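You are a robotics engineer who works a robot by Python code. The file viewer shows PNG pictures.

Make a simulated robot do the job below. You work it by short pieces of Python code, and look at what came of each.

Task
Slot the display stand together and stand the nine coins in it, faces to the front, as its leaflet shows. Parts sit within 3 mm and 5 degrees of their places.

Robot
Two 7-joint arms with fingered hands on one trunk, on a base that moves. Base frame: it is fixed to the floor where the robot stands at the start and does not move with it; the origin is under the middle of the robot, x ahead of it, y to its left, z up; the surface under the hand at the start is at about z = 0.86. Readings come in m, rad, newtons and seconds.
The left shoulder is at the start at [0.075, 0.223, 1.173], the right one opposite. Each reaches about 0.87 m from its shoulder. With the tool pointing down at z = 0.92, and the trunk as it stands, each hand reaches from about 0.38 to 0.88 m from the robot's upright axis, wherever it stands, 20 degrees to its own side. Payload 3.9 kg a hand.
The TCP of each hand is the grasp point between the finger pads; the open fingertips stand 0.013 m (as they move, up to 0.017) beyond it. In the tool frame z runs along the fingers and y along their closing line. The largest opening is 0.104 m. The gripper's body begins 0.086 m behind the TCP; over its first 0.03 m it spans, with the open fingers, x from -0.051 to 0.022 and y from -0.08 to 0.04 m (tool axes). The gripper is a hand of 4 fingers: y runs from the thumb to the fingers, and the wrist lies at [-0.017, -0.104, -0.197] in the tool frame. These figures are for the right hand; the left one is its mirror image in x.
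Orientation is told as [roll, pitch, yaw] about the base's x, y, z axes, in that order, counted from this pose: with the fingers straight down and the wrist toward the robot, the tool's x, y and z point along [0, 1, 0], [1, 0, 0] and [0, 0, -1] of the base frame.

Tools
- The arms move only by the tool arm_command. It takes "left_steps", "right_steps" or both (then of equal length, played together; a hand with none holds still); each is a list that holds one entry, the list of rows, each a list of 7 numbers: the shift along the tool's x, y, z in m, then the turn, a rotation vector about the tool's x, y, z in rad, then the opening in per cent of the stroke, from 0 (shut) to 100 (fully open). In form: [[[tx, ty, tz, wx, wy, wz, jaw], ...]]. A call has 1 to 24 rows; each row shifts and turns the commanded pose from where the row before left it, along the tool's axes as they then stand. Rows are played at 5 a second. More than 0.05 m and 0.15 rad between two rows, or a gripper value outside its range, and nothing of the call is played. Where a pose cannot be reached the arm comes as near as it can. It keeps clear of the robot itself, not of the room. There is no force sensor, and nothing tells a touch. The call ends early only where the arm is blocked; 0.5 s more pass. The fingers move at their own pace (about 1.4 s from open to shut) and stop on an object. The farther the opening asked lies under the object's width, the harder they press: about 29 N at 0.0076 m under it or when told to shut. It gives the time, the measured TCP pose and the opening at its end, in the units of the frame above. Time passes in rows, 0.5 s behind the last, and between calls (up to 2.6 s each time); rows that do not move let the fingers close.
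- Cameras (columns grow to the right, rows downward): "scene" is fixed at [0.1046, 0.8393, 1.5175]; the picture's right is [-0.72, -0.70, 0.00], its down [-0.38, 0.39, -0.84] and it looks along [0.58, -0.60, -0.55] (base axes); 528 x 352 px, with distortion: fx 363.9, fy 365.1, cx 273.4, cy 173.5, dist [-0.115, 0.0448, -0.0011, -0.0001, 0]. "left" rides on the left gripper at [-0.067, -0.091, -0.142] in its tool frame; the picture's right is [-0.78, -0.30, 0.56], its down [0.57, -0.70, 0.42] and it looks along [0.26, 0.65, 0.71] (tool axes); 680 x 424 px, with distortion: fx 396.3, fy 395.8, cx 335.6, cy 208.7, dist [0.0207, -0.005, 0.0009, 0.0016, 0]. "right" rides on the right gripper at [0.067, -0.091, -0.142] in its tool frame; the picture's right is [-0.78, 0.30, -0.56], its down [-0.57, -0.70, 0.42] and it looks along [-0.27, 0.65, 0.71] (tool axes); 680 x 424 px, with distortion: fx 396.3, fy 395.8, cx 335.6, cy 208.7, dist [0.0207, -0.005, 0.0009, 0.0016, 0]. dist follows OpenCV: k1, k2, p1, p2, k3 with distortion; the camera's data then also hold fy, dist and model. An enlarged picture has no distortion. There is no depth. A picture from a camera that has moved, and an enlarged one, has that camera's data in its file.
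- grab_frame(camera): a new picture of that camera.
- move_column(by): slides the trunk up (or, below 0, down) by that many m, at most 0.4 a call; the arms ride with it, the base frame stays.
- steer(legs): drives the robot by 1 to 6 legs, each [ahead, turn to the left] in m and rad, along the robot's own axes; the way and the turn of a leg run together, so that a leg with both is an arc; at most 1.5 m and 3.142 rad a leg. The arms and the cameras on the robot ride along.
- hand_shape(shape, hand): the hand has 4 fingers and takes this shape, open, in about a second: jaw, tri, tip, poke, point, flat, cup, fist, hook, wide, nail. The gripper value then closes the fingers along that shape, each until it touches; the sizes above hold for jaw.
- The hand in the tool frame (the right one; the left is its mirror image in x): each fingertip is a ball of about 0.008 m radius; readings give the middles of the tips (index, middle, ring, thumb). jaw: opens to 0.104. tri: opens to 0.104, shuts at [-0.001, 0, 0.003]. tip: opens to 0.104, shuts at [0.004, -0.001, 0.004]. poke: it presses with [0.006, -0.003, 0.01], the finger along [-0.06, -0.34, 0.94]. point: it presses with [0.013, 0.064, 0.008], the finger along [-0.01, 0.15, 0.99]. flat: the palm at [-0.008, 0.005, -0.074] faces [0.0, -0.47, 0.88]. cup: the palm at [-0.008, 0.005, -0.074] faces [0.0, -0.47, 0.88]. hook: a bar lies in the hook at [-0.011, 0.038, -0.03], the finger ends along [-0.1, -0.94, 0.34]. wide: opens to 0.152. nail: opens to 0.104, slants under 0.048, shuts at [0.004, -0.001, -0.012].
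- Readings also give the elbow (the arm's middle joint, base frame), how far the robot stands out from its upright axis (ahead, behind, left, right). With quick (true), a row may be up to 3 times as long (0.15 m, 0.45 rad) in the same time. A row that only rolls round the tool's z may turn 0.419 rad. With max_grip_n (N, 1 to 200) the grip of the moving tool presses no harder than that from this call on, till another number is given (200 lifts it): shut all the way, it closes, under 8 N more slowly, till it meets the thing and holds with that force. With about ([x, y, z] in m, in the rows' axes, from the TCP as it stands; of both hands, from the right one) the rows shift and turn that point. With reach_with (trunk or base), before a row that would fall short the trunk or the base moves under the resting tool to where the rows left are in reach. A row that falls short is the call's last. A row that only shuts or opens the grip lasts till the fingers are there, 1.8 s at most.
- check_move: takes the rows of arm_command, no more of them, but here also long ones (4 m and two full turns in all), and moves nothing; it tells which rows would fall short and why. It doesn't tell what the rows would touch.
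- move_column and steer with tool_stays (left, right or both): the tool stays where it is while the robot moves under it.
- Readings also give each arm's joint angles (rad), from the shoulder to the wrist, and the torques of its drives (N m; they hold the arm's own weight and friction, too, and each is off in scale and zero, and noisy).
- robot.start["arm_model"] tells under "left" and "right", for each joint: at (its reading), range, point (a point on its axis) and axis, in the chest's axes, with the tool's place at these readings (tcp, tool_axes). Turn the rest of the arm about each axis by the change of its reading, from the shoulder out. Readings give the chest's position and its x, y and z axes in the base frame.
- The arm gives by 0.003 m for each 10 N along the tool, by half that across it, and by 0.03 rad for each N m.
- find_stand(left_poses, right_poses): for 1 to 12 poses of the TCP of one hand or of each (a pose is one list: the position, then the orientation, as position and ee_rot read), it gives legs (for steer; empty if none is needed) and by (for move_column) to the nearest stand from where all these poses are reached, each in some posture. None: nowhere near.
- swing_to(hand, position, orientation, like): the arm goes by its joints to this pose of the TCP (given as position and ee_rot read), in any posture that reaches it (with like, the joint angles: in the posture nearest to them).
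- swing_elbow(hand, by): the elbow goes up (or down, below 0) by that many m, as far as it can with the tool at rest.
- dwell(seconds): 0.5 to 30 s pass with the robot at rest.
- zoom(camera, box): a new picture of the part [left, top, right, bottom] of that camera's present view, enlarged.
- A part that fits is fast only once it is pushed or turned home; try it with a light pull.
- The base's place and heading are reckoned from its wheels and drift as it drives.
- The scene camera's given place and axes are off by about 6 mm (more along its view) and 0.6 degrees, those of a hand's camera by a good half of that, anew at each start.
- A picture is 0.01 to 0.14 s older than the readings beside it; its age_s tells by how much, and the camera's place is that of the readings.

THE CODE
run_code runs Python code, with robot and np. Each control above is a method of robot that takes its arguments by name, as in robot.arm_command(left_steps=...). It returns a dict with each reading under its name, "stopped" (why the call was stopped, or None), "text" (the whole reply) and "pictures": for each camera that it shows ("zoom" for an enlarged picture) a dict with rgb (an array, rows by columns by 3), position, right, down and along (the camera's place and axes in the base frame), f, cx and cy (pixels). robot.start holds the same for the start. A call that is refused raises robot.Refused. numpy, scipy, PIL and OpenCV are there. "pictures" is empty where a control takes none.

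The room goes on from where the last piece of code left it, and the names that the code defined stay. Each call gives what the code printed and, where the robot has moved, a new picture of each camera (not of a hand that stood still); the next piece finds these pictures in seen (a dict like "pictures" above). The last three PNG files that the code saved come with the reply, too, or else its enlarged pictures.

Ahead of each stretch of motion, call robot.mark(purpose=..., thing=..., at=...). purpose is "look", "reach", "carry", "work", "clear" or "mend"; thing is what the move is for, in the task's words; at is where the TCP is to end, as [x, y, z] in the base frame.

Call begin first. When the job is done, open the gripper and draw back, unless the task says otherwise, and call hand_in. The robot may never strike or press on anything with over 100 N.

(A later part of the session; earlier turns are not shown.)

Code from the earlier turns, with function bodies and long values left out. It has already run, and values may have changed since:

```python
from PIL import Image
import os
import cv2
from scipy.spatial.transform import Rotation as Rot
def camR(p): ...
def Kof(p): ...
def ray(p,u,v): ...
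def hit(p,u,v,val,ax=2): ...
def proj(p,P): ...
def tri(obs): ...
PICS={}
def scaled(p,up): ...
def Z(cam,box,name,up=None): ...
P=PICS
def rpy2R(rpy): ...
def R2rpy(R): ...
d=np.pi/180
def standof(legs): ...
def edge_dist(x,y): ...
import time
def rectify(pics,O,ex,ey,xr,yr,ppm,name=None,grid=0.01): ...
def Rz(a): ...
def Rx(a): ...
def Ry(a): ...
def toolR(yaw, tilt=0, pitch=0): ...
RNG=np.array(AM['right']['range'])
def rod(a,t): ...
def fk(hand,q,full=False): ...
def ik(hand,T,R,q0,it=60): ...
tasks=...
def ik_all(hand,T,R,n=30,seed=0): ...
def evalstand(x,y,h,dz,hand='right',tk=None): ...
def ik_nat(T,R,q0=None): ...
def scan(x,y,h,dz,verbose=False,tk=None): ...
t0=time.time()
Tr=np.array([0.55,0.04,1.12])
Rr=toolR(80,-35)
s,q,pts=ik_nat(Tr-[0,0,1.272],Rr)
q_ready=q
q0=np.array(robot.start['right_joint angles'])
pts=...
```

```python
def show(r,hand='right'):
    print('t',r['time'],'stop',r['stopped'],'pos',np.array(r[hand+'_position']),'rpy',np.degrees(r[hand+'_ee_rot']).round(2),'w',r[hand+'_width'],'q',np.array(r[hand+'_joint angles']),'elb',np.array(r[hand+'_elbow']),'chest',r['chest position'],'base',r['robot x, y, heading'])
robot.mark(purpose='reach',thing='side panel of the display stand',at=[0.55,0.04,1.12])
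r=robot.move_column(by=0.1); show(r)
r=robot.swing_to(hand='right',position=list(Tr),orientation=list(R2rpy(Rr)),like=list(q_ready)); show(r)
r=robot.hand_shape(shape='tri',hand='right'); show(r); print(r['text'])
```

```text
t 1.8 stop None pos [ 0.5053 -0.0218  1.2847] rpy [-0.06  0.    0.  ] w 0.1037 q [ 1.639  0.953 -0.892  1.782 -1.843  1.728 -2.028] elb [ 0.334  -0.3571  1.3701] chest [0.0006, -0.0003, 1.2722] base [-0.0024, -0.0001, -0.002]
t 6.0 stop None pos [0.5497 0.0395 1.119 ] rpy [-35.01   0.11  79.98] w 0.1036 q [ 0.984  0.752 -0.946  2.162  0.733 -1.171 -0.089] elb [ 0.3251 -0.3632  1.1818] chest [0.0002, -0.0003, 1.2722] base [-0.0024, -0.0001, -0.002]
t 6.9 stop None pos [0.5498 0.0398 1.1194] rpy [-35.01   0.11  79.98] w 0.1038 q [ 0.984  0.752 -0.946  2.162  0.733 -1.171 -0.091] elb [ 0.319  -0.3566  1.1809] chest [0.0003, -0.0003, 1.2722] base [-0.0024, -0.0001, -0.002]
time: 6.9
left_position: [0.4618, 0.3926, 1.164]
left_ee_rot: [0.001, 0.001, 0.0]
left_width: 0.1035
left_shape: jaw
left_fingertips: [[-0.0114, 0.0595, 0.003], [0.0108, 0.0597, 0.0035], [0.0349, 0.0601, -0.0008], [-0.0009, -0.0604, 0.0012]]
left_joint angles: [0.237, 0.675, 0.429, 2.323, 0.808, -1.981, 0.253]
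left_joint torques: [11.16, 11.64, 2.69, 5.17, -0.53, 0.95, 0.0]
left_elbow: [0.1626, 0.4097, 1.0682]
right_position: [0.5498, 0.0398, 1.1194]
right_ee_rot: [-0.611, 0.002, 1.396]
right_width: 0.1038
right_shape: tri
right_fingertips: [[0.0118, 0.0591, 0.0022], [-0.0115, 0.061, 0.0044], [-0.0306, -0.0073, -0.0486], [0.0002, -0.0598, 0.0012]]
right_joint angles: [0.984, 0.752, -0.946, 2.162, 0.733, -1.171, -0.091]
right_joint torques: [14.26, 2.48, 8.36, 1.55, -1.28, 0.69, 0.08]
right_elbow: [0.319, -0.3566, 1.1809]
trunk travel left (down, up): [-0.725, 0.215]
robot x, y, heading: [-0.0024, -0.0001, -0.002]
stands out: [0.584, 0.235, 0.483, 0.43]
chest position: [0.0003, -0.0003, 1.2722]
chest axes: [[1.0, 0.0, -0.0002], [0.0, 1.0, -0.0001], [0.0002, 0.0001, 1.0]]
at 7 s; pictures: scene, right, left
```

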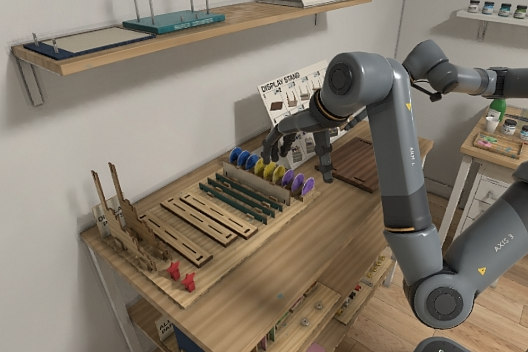

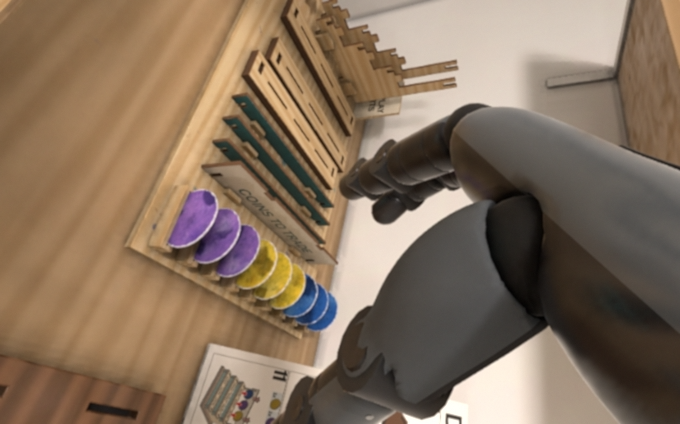

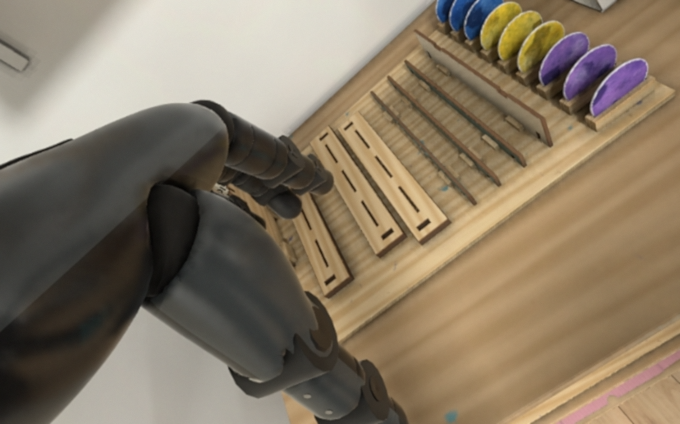

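```python
CMD={'T':Tr.copy(),'R':Rr.copy()}
def rows_from(poses,T0=None,R0_=None):
    T=CMD['T'] if T0 is None else T0; R=CMD['R'] if R0_ is None else R0_
    rows=[]
    for (Tn,Rn,j) in poses:
        Tn=np.array(Tn,float)
        rows.append([*map(float,R.T@(Tn-T)),*map(float,Rot.from_matrix(R.T@Rn).as_rotvec()),float(j)]); T,R=Tn,Rn
    return rows
def emu(path,st):
    x,y,h,dz=st; Rb=Rz(h*d)
    poses=[(Rb.T@(np.array(T)-[x,y,dz-0.1]),Rb.T@R,50) for T,R in path]
    r=robot.check_move(right_steps=[rows_from(poses)]); return r
up=lambda t,h:(np.array(t[0])+[0,0,h],t[1])
tk=tasks
path1=[up(tk['sideA'],0.1),tk['sideA'],up(tk['sideA'],0.06),([0.6,0.3,1.05],toolR(94,-35)),([0.6,0.0,1.05],toolR(94,-35)),up(tk['sideR'],0.08),tk['sideR'],up(tk['sideR'],0.12),([0.6,0.3,1.08],toolR(94,-35)),up(tk['sideA'],0.1),tk['sideA']]
path2=[up(tk['riser'],0.1),tk['riser'],up(tk['riser'],0.1),([0.58,0.1,1.03],toolR(50)),up(tk['ris1'],0.12),tk['ris1'],up(tk['ris1'],0.12),([0.58,0.1,1.03],toolR(50)),up(tk['shelfA'],0.1),tk['shelfA'],up(tk['shelfA'],0.1),([0.58,0.1,1.03],toolR(50)),up(tk['ris1'],0.12),tk['ris1']]
path3=[up(tk['star'],0.1),tk['star'],up(tk['star'],0.15),([0.62,0.15,1.16],toolR(4)),tk['starR'],([0.62,0.15,1.1],toolR(4)),tk['coinP'],up(tk['coinP'],0.1),tk['coinR'],up(tk['coinB'],0.1),tk['coinB']]
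for st in [(0.13,0.35,15,0.1),(0.11,0.35,20,0.1)]:
    for pth in (path1,path2,path3):
        try: print(st,emu(pth,st)['text'][:900]); 
        except Exception as e: print('E',e)
Z('left',[290,0,680,250],'l1a'); Z('right',[110,0,470,345],'r1a'); Z('scene',[310,125,400,200],'s2a')
```

```text
(0.13, 0.35, 15, 0.1) right hand would fall short: row 4, 5, 6, 7, 8, 9, 10, 11 (row 4: joint 3, 4 at its end (1 is at the shoulder); short by 0.023 m and 0.0 rad; another posture of the arm reaches the last pose; with reach_with the robot looks for a place from which the rows are in reach)
right fingertips at the last pose, as now bent (base frame): [[0.717, 0.158, 0.926], [0.736, 0.156, 0.938], [0.71, 0.092, 0.992], [0.705, 0.039, 0.934]]
(0.13, 0.35, 15, 0.1) every row is in reach
right fingertips at the last pose, as now bent (base frame): [[0.321, -0.593, 0.897], [0.317, -0.616, 0.896], [0.247, -0.62, 0.949], [0.202, -0.58, 0.899]]
(0.13, 0.35, 15, 0.1) right hand would fall short: row 4, 5, 6 (row 4: joint 4, 6 at its end (1 is at the shoulder); short by 0.138 m and 0.0 rad; another posture of the arm reaches the last pose; with reach_with the robot looks for a place from which the rows are in reach)
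right fingertips at the last pose, as now bent (base frame): [[0.702, -0.346, 0.927], [0.699, -0.369, 0.926], [0.63, -0.376, 0.979], [0.583, -0.338, 0.929]]
(0.11, 0.35, 20, 0.1) right hand would fall short: row 4, 5, 6, 7, 8, 9 (row 4: the arm would meet the robot's body; short by 0.03 m and 0.0 rad; another posture of the arm reaches the last pose; with reach_with the robot looks for a place from which the rows are in reach)
right fingertips at the last pose, as now bent (base frame): [[0.747, 0.088, 0.926], [0.766, 0.084, 0.938], [0.734, 0.023, 0.992], [0.724, -0.029, 0.934]]
(0.11, 0.35, 20, 0.1) every row is in reach
right fingertips at the last pose, as now bent (base frame): [[0.287, -0.626, 0.897], [0.281, -0.648, 0.896], [0.211, -0.647, 0.949], [0.169, -0.602, 0.899]]
(0.11, 0.35, 20, 0.1) right hand would fall short: row 4, 5, 6 (row 4: joint 4, 6 at its end (1 is at the shoulder); short by 0.135 m and 0.0 rad; another posture of the arm reaches the last pose; with reach_with the robot looks for a place from which the rows are in reach)
right fingertips at the last pose, as now bent (base frame): [[0.688, -0.413, 0.927], [0.683, -0.436, 0.926], [0.613, -0.437, 0.979], [0.57, -0.394, 0.929]]
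at 7 s; pictures: scene, l1a.png, r1a.png, s2a.png
```

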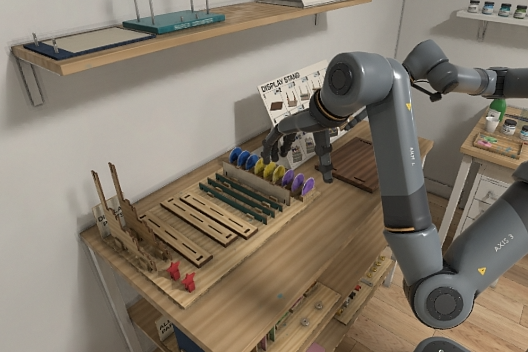

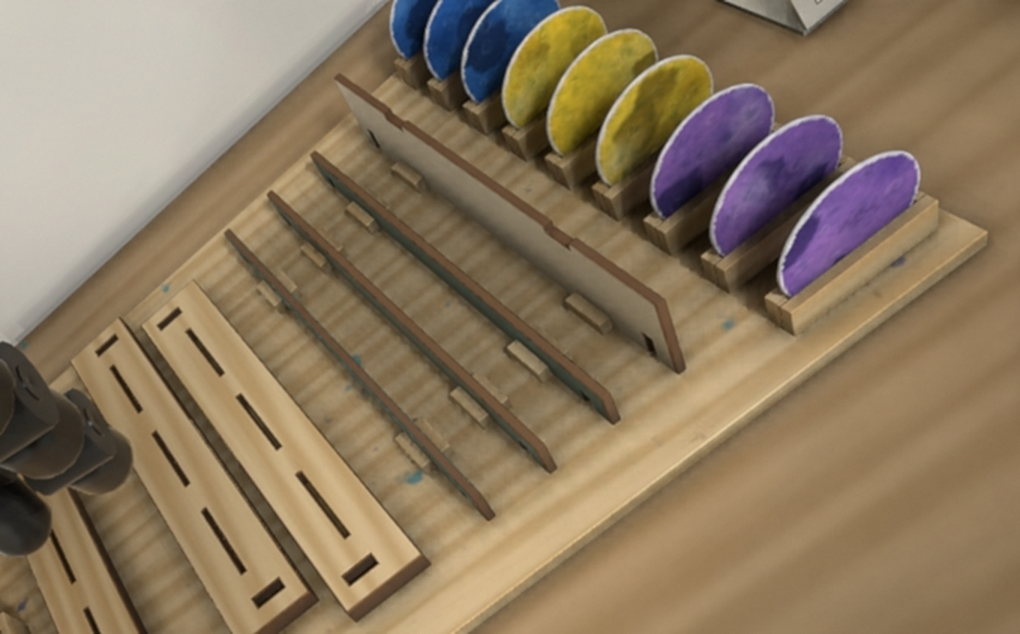

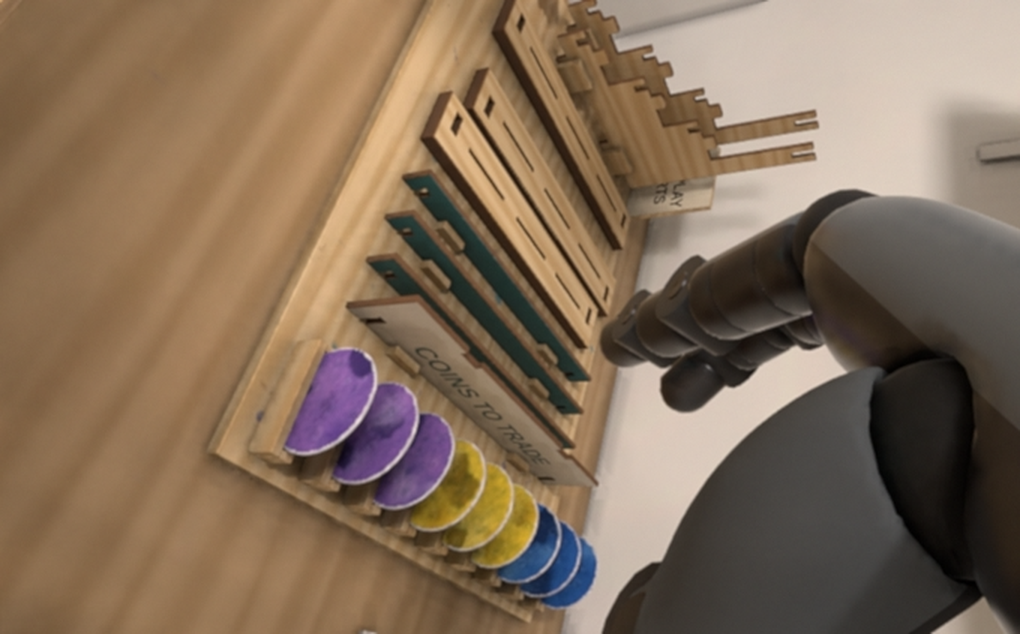

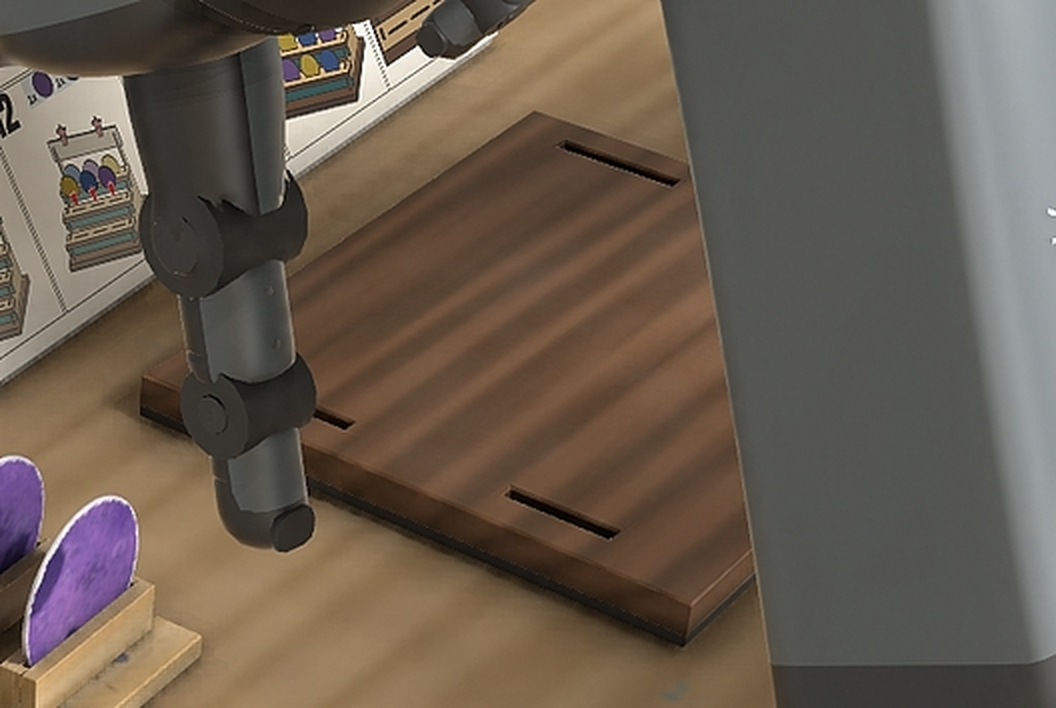

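```python
path1=[up(tk['sideA'],0.1),tk['sideA'],up(tk['sideA'],0.06),([0.72,0.3,1.03],toolR(94,-35)),([0.65,0.0,1.03],toolR(94,-35)),up(tk['sideR'],0.08),tk['sideR'],up(tk['sideR'],0.12),([0.65,0.0,1.05],toolR(94,-35)),([0.72,0.3,1.05],toolR(94,-35)),up(tk['sideA'],0.1),tk['sideA'],up(tk['sideA'],0.06),([0.72,0.3,1.03],toolR(94,-35)),up(tk['sideL'],0.08),tk['sideL']]
path3=[up(tk['star'],0.1),tk['star'],up(tk['star'],0.1),([0.72,0.3,1.03],toolR(4)),([0.72,0.12,1.05],toolR(4)),([0.66,-0.05,1.16],toolR(4)),tk['starR'],([0.66,-0.05,1.16],toolR(4)),up(tk['coinB'],0.08),tk['coinB'],up(tk['coinB'],0.08),([0.66,0.05,1.03],toolR(4)),up(tk['coinR'],0.05),tk['coinR'],up(tk['coinR'],0.05),([0.63,0.0,1.0],toolR(4)),up(tk['coinP'],0.05),tk['coinP'],up(tk['coinP'],0.05),up(tk['coinR'],0.05)]
path4=[up(tk['header'],0.1),tk['header'],up(tk['header'],0.1),([0.68,0.12,1.1],toolR(50)),up(tk['hdr'],0.06),tk['hdr']]
for st in [(0.125,0.35,17,0.1),(0.11,0.35,17,0.1),(0.11,0.33,20,0.1)]:
    for pth in (path1,path2,path3,path4):
        try: print(st,emu(pth,st)['text'].split('\n')[0][:300]); 
        except Exception as e: print('E',e)
```

```text
(0.125, 0.35, 17, 0.1) every row is in reach
(0.125, 0.35, 17, 0.1) every row is in reach
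(0.125, 0.35, 17, 0.1) every row is in reach
(0.125, 0.35, 17, 0.1) every row is in reach
(0.11, 0.35, 17, 0.1) every row is in reach
(0.11, 0.35, 17, 0.1) every row is in reach
(0.11, 0.35, 17, 0.1) every row is in reach
(0.11, 0.35, 17, 0.1) every row is in reach
(0.11, 0.33, 20, 0.1) every row is in reach
(0.11, 0.33, 20, 0.1) every row is in reach
(0.11, 0.33, 20, 0.1) every row is in reach
(0.11, 0.33, 20, 0.1) every row is in reach
at 7 s; pictures: scene
```

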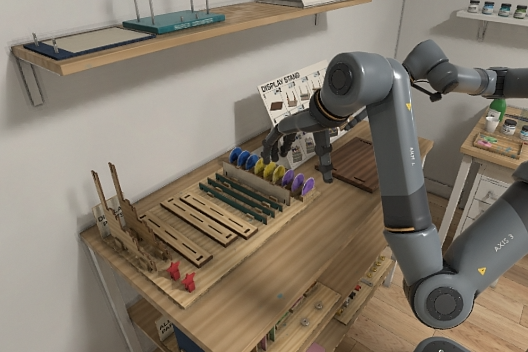

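```python
def grab_tiles(cam,boxes,prefix,save=False):
    for i,b in enumerate(boxes):
        r=robot.zoom(camera=cam,box=[float(x) for x in b]); p=dict(r['pictures']['zoom']); p['cam']=cam
        p['state']={k:v for k,v in r.items() if k not in('pictures','text')}
        PICS[f'{prefix}{i}']=p
grab_tiles('left',[[300,90,470,196],[330,170,500,276],[360,10,530,116],[440,100,610,206],[520,30,680,136],[420,0,590,106]],'L1_')
grab_tiles('right',[[300,0,470,106],[220,30,390,136],[190,120,360,226],[120,180,290,286],[220,240,390,346]],'R1_')
grab_tiles('scene',[[185,160,273,219],[230,160,318,219],[150,190,238,249],[180,205,268,264],[215,140,303,199],[140,245,228,304]],'S1_')
robot.mark(purpose='reach',thing='side panel of the display stand (drive to the stand)',at=[0.61,0.56,1.12])
th=80*d; tf=20*d; arc=0.14
ch=arc*np.sin((th-tf)/2)/((th-tf)/2)
e=np.array([0.11,0.335])-ch*np.array([np.cos((th+tf)/2),np.sin((th+tf)/2)])
th=np.arctan2(e[1],e[0]); print(e,np.degrees(th))
for _ in range(5):
    ch=arc*np.sin((th-tf)/2)/((th-tf)/2); e=np.array([0.11,0.335])-ch*np.array([np.cos((th+tf)/2),np.sin((th+tf)/2)]); th=np.arctan2(e[1],e[0])
print(e,np.degrees(th),np.linalg.norm(e))
r=robot.steer(legs=[[0.0,float(th)]]); show(r)
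Z('scene',[310,130,420,200],'s3a');Z('scene',[300,100,370,170],'s3b')
```

```text
[0.0241 0.2326] 84.09267412289802
[0.0274 0.2307] 83.22474669426533 0.23236698644972714
t 11.1 stop None pos [0.0348 0.5503 1.1196] rpy [-35.07   0.06 162.32] w 0.1039 q [ 0.983  0.754 -0.946  2.162  0.731 -1.169 -0.091] elb [0.4016 0.2691 1.1791] chest [-0.0006, 0.0, 1.2702] base [-0.0014, 0.0005, 1.437]
at 11 s; pictures: scene, right, left, s3a.png, s3b.png
```

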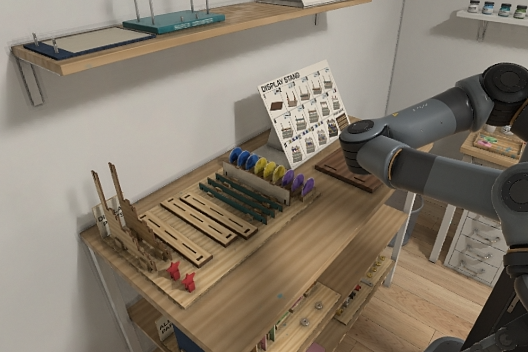

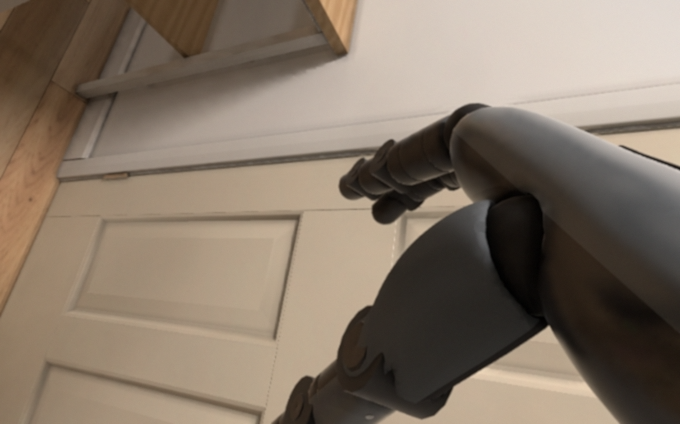

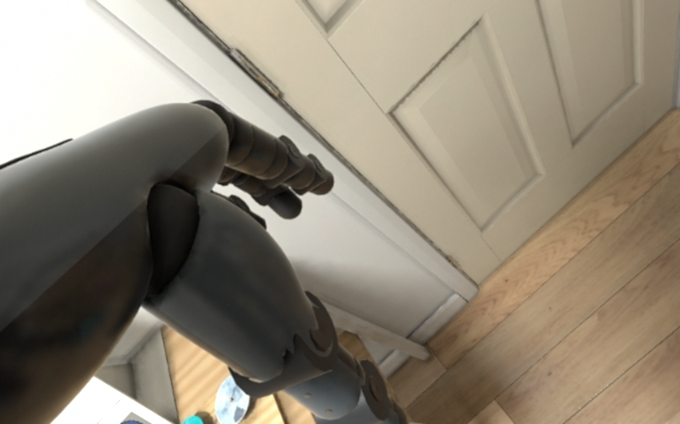

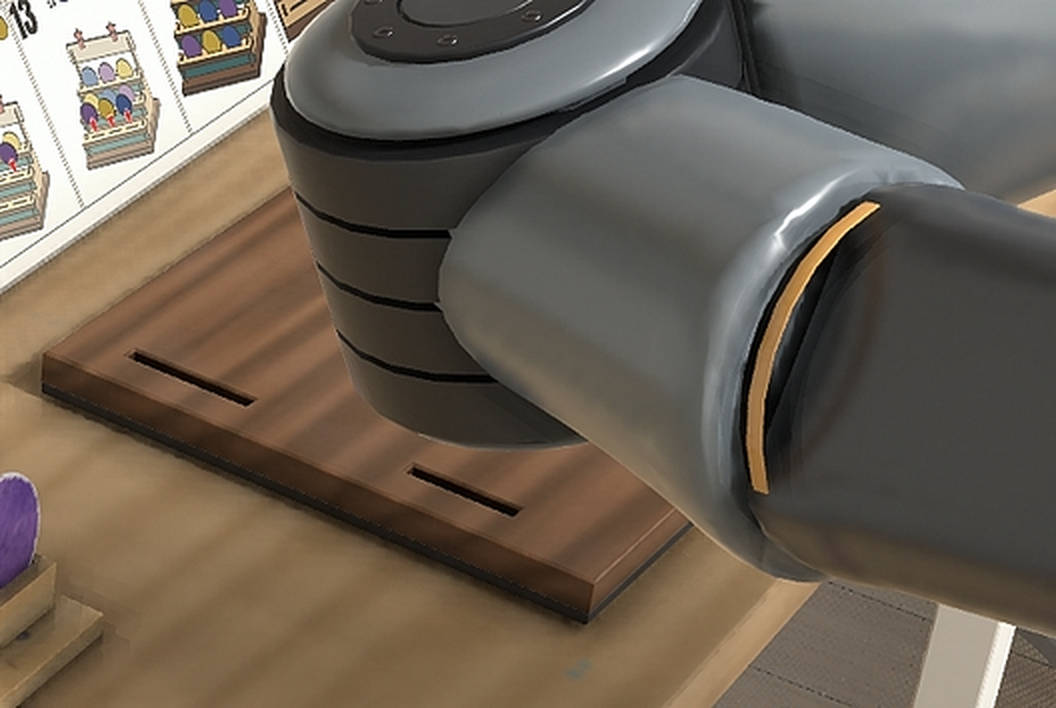

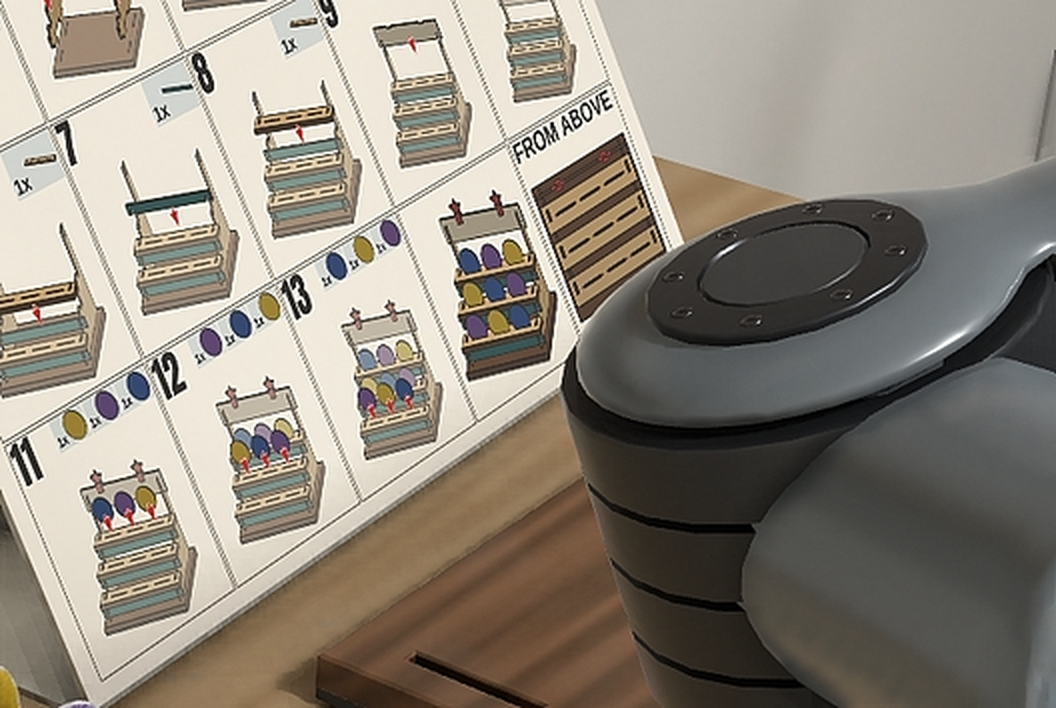

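```python
print([hit(seen['left'],u,v,0.0) for u,v in [(480,287),(670,112),(430,343),(425,358)]])
print([hit(seen['right'],u,v,0.0) for u,v in [(58,182),(2,312),(85,98),(78,90)]])
print(r['left_position'],r['stands out'],seen['left']['position'],seen['right']['position'])
```

```text
[array([-0.3259,  0.948 ,  0.    ]), array([0.4443, 1.0137, 0.    ]), array([-0.57  ,  0.9045,  0.    ]), array([-0.6119,  0.8763,  0.    ])]
[array([-0.3256,  0.9482,  0.    ]), array([0.0341, 0.987 , 0.    ]), array([-0.5918,  0.8969,  0.    ]), array([-0.5988,  0.8702,  0.    ])]
[-0.3266, 0.5107, 1.1623] [0.584, 0.243, 0.483, 0.431] [-0.2715  0.4115  1.3052] [0.0791 0.393  1.1983]
at 11 s; pictures: none, as the robot has not moved
```

```python
from scipy.spatial.transform import Slerp
def ease(n):
    s=np.linspace(0,1,n+1); return 0.5*s+0.5*(0.5-0.5*np.cos(np.pi*s))
D=np.array([-0.033,-0.164,0.364]); s=ease(11)
rowsL=[[*map(float,D*(s[i+1]-s[i])),0,0,0,100] for i in range(11)]
print(np.linalg.norm(np.array(rowsL)[:,:3],axis=1).max())
c=robot.check_move(left_steps=[rowsL]); print(c['text'])
if 'every row is in reach' in c['text']:
    robot.mark(purpose='clear',thing='idle left hand, away from the wall',at=[-0.32,0.345,0.80])
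    r=robot.arm_command(left_steps=[rowsL]); show(r,'left'); print(r['stands out'])
```

```text
0.04671484616498394
every row is in reach
left fingertips at the last pose, as now bent (base frame): [[-0.296, 0.401, 0.797], [-0.318, 0.405, 0.796], [-0.342, 0.408, 0.8], [-0.324, 0.284, 0.799]]
t 13.7 stop None pos [-0.3157  0.3426  0.8008] rpy [ 0.06  0.06 82.22] w 0.1035 q [-0.806  0.215  0.051  2.262  0.377 -0.846 -0.168] elb [-0.2805 -0.0957  1.0589] chest [-0.0008, -0.0003, 1.2706] base [-0.0013, 0.0005, 1.437]
[0.584, 0.243, 0.414, 0.43]
at 14 s; pictures: scene, left
```

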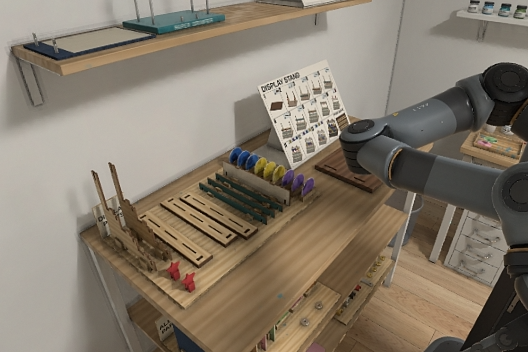

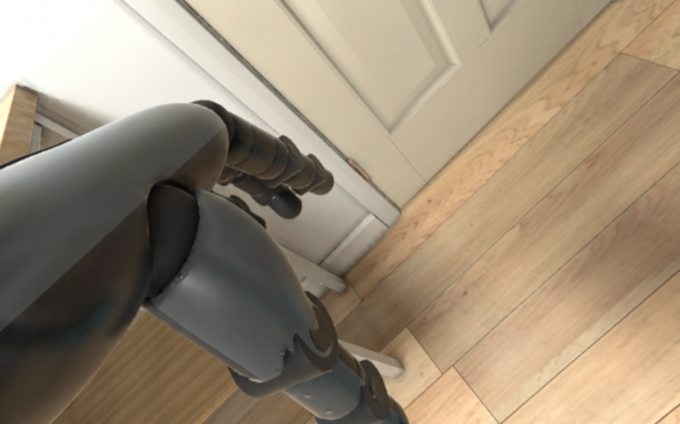

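```python
lg=hit(seen['left'],403,372,0.0); print(lg, hit(seen['left'],15,85,0.9))
assert lg[0]<-0.52
h0=1.437; turn=tf-h0
r=robot.steer(legs=[[0.232,0.0],[0.14,float(turn)]]); show(r); show(r,'left')
```

```text
[-0.5722  0.5869  0.    ] [-0.4372  0.6197  0.9   ]
t 18.3 stop None pos [0.6149 0.5677 1.1187] rpy [-35.01  -0.06 100.61] w 0.1039 q [ 0.983  0.752 -0.946  2.162  0.731 -1.169 -0.091] elb [0.5426 0.1117 1.1833] chest [0.1147, 0.3362, 1.2727] base [0.1148, 0.3386, 0.362]
t 18.3 stop None pos [0.2679 0.7762 0.7987] rpy [ 0.    0.   20.57] w 0.1035 q [-0.805  0.215  0.051  2.262  0.375 -0.846 -0.166] elb [-0.1023  0.537   1.0615] chest [0.1147, 0.3362, 1.2727] base [0.1148, 0.3386, 0.362]
at 18 s; pictures: scene, right, left
```

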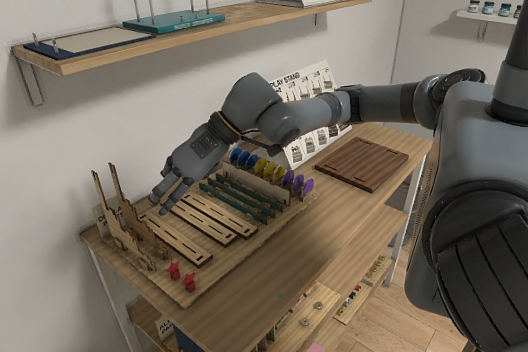

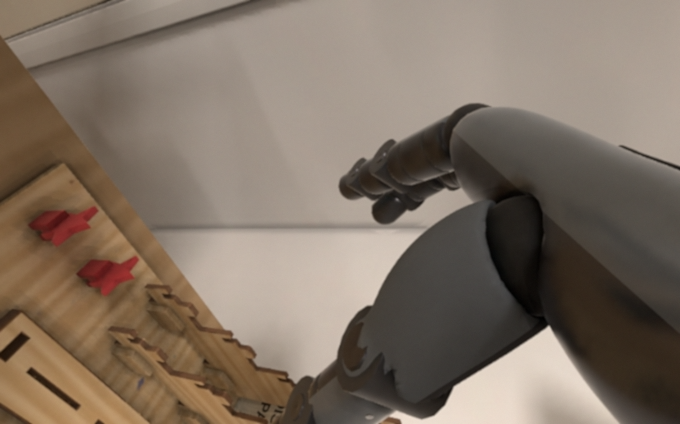

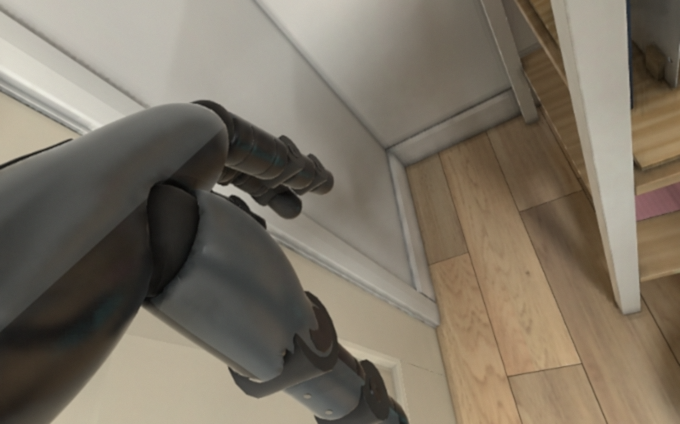

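```python
ST={'T':np.array(r['right_position']),'R':rpy2R(r['right_ee_rot'])}
grab_tiles('scene',[[312,135,412,202],[312,150,372,190],[350,135,410,175]],'S2_')
grab_tiles('right',[[0,160,170,266],[60,240,230,346],[140,318,310,424],[0,300,170,406]],'R2_')
Z('scene',[312,135,412,202],'s4a',2.4); Z('right',[0,180,330,424],'r2a',1.8); Z('scene',[135,100,255,225],'s4b',2.4)
```

```text
at 18 s; pictures: s4a.png, r2a.png, s4b.png
```

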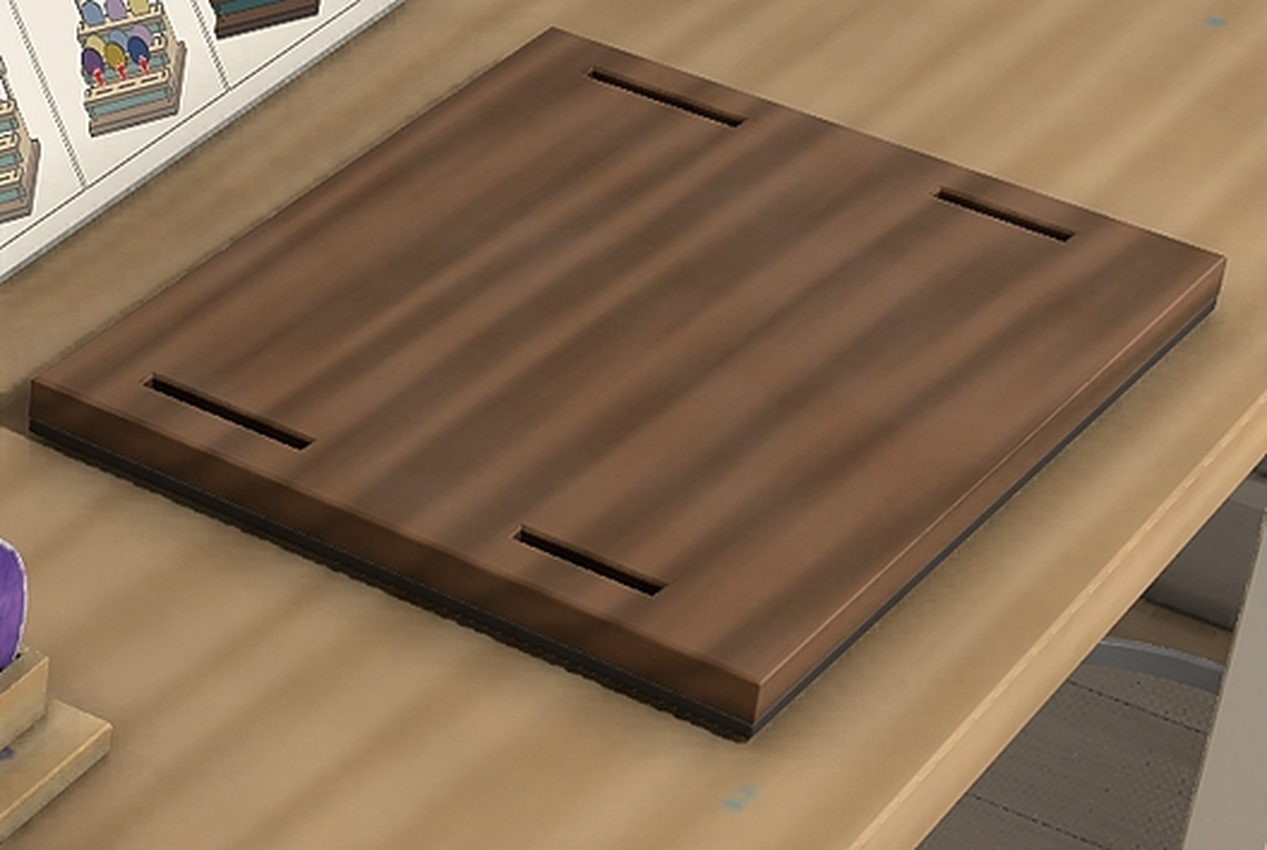

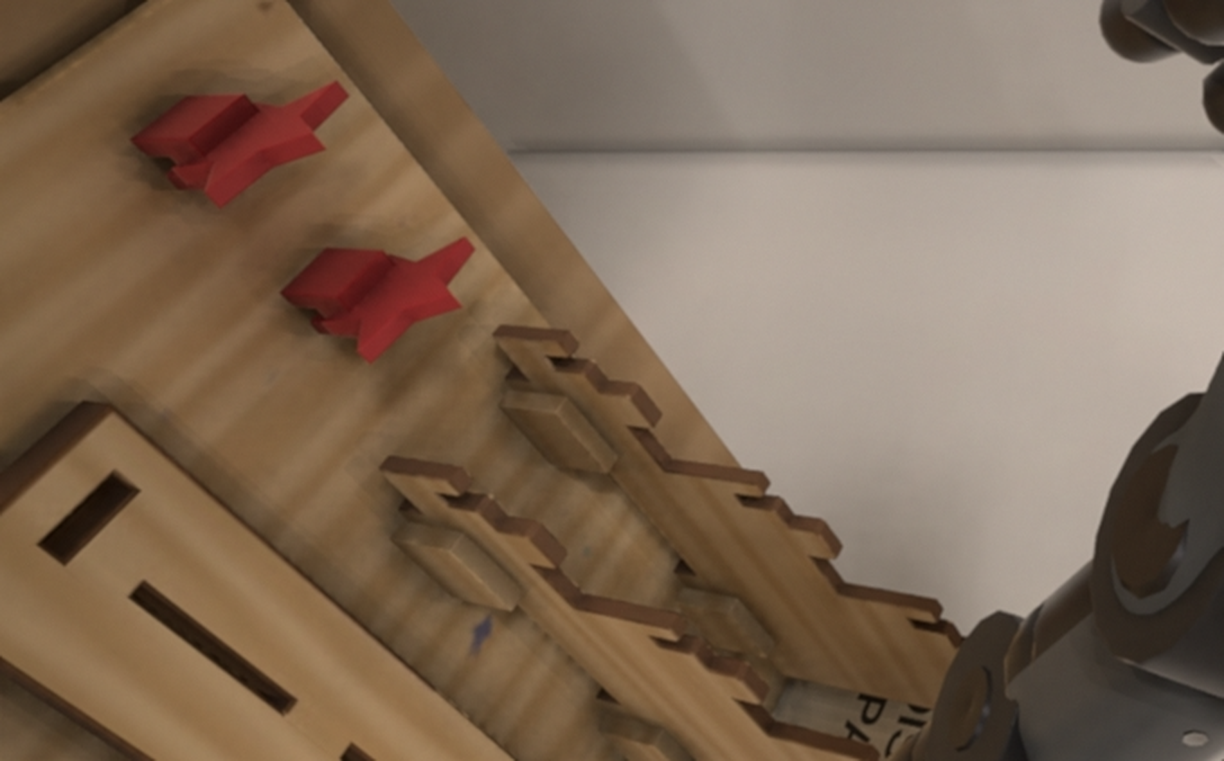

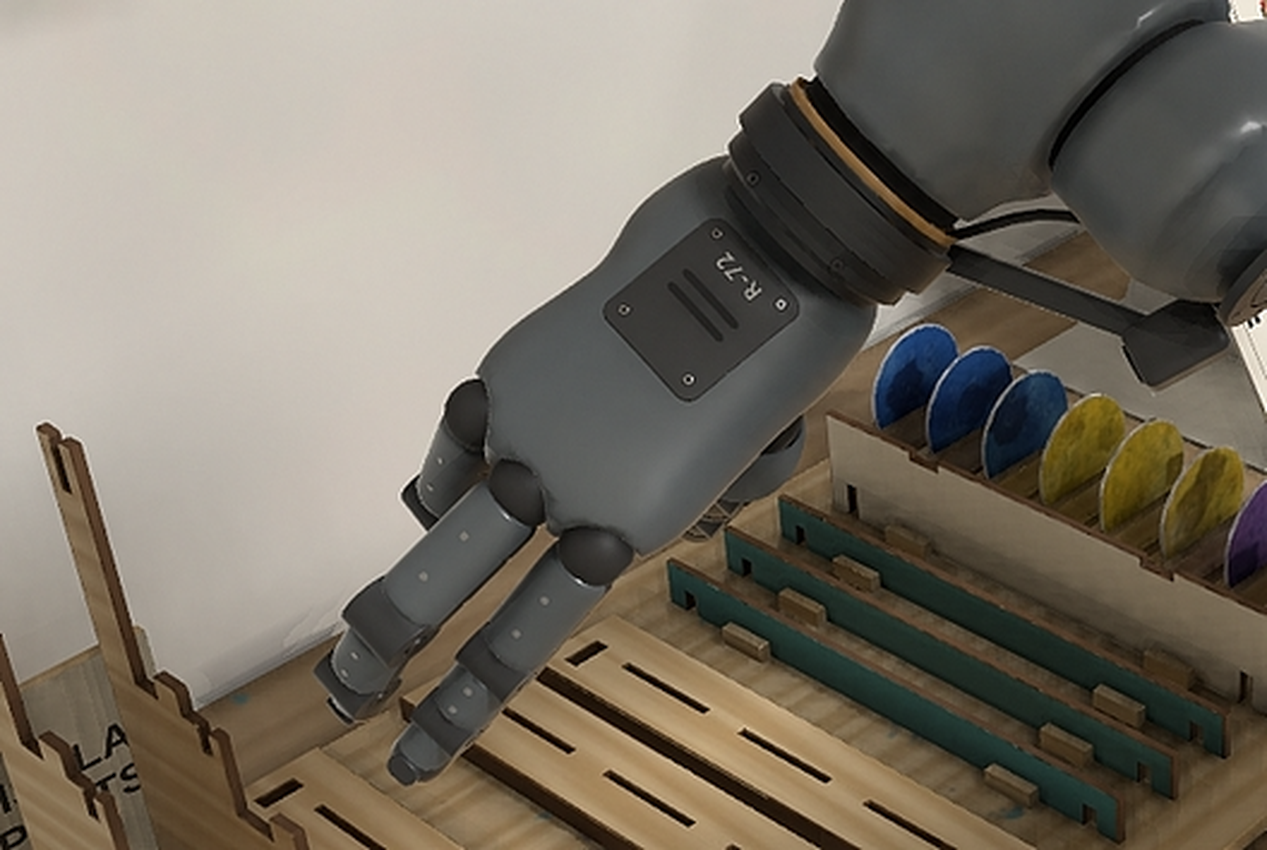

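```python
pb=P['s4a']
for nm,(a_,b_) in {'BL':((30,380),(455,55)),'FL':((760,685),(210,505)),'s1':((148,379),(467,115)),'s2':((308,444),(427,200)),'s3':((519,531),(360,328)),'s4':((659,590),(317,422))}.items():
    print(nm,tri([(pb,*a_),(P['r0b'],*b_)]))
ZB=0.88
c=[hit(pb,u,v,ZB) for u,v in [(30,380),(760,685),(1226,257),(552,28)]]; print(np.array(c))
cb=np.mean(c,0); ex=(c[0]-c[1]+c[3]-c[2]); yb=np.arctan2(ex[1],ex[0]); print(cb,np.degrees(yb))
_=rectify(pb,cb,Rz(yb)[:,0],Rz(yb)[:,1],(-0.13,0.13),(-0.16,0.16),3500,'rect1')
yt=5.2*d
_=rectify([P['s0b']],[0.765,0.46,0.886],Rz(yt)[:,0],Rz(yt)[:,1],(-0.16,0.17),(-0.12,0.12),3800,'rect2')
a=hit(P['s0c'],680,729,0.874); b=hit(P['s0c'],880,569,0.874); print(a,b)
i1=rectify([P['s0c']],a,Rz(yt)[:,0],[0,0,1],(-0.02,0.29),(-0.01,0.04),4000,'t1')
i2=rectify([P['S1_0'],P['S1_1'],P['S1_4']],b,Rz(yt)[:,0],[0,0,1],(-0.02,0.29),(-0.01,0.07),4000,'t2')
Image.fromarray(np.vstack([np.array(Image.open('t1.png')),np.array(Image.open('t2.png'))])).save('rect3.png')
os.remove('t1.png');os.remove('t2.png')
```

```text
BL (array([ 0.7305, -0.0078,  0.8723]), [np.float64(0.0013450898807613268), np.float64(0.001345089880761313)])
FL (array([ 0.5054, -0.0161,  0.8768]), [np.float64(0.005175230405014442), np.float64(0.0051752304050143895)])
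s1 (array([ 0.7049, -0.0278,  0.8741]), [np.float64(0.0022271729172216987), np.float64(0.002227172917221526)])
s2 (array([ 0.6544, -0.0314,  0.8741]), [np.float64(0.002164486723738931), np.float64(0.0021644867237390467)])
s3 (array([ 0.5881, -0.033 ,  0.8758]), [np.float64(0.003408016100136306), np.float64(0.003408016100136283)])
s4 (array([ 0.5479, -0.0365,  0.8749]), [np.float64(0.003942059997424692), np.float64(0.003942059997424524)])
[[ 0.7248  0.0017  0.88  ]
 [ 0.5087 -0.011   0.88  ]
 [ 0.5241 -0.2843  0.88  ]
 [ 0.7388 -0.2718  0.88  ]]
[ 0.6241 -0.1414  0.88  ] 3.355670456286515
[0.633  0.3211 0.874 ] [0.6419 0.2185 0.874 ]
at 18 s; pictures: rect1.png, rect2.png, rect3.png
```

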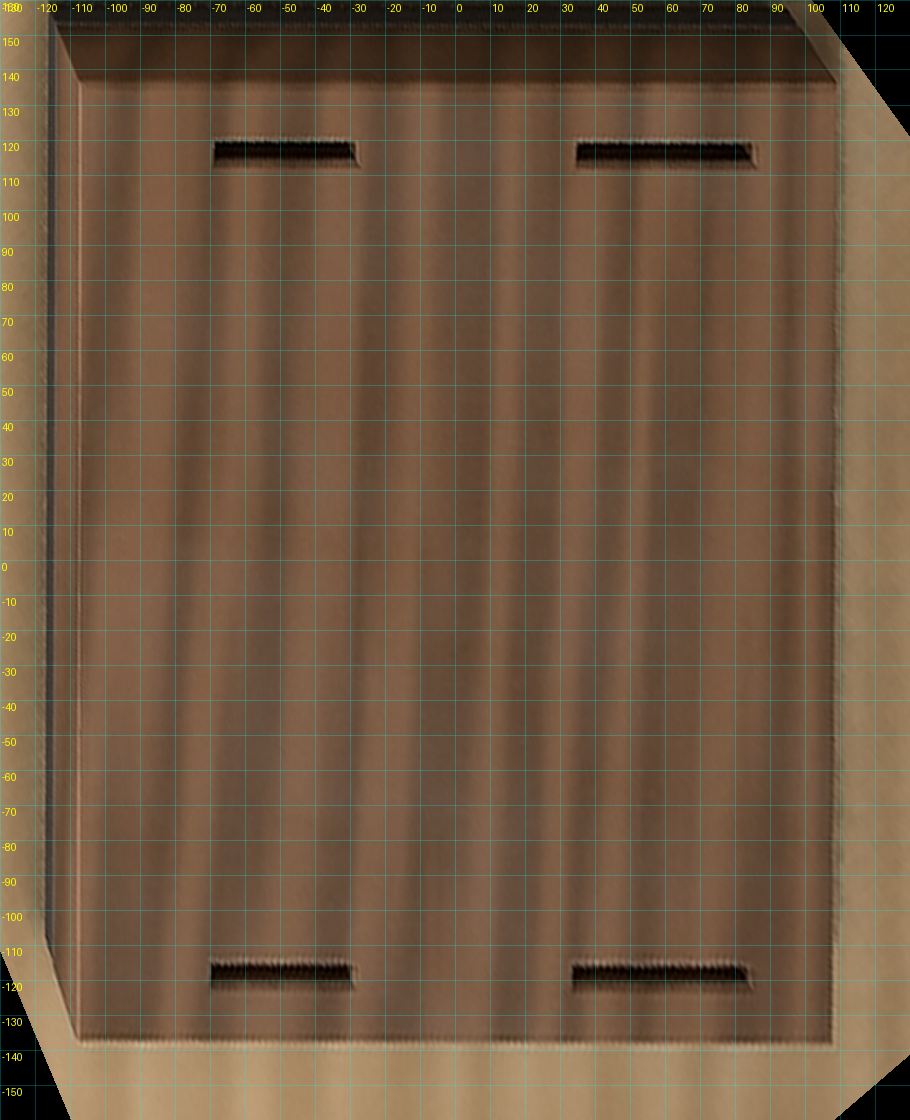

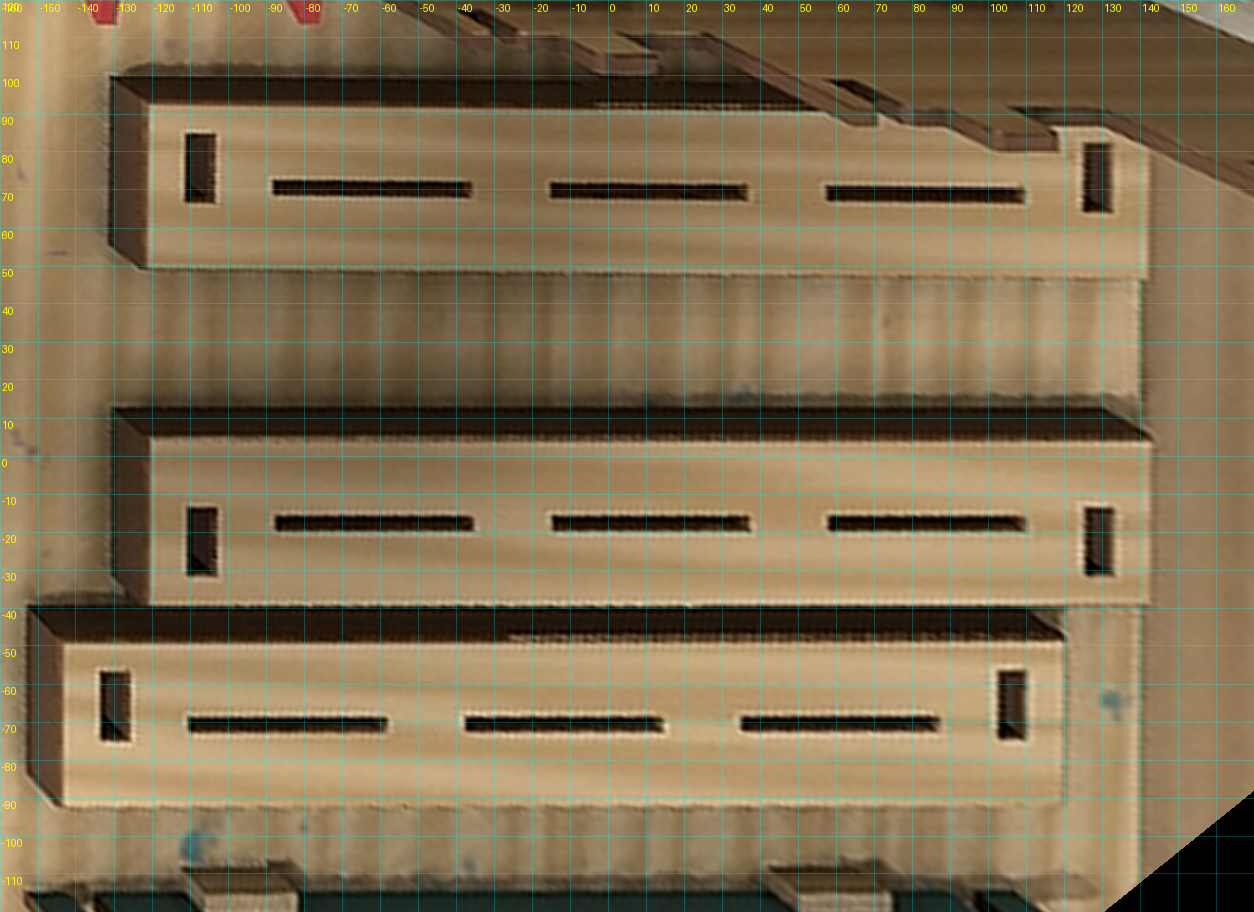

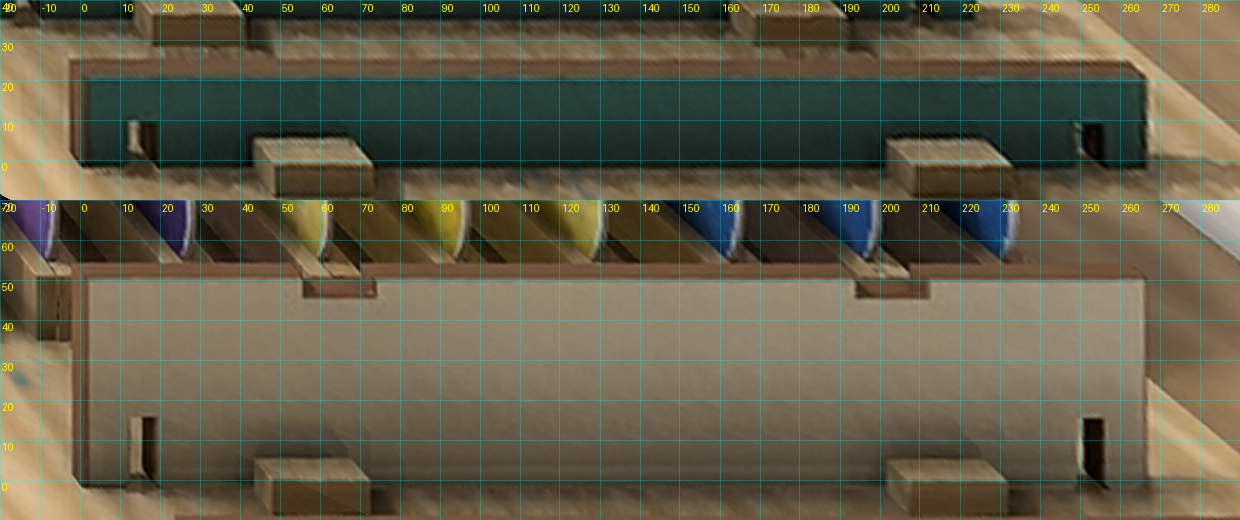

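```python
im=P['s3b']['rgb']
src=np.float32([[533,188],[625,133],[672,268],[585,322]]); dst=np.float32([[50,50],[850,50],[850,700],[50,700]])
Image.fromarray(cv2.warpPerspective(im,cv2.getPerspectiveTransform(src,dst),(900,750),flags=cv2.INTER_CUBIC)).save('fa.png')
Z('scene',[290,130,345,170],'lf1',2.4)
Z('scene',[290,60,345,97],'lf2',2.4)
```

```text
at 18 s; pictures: fa.png, lf1.png, lf2.png
```

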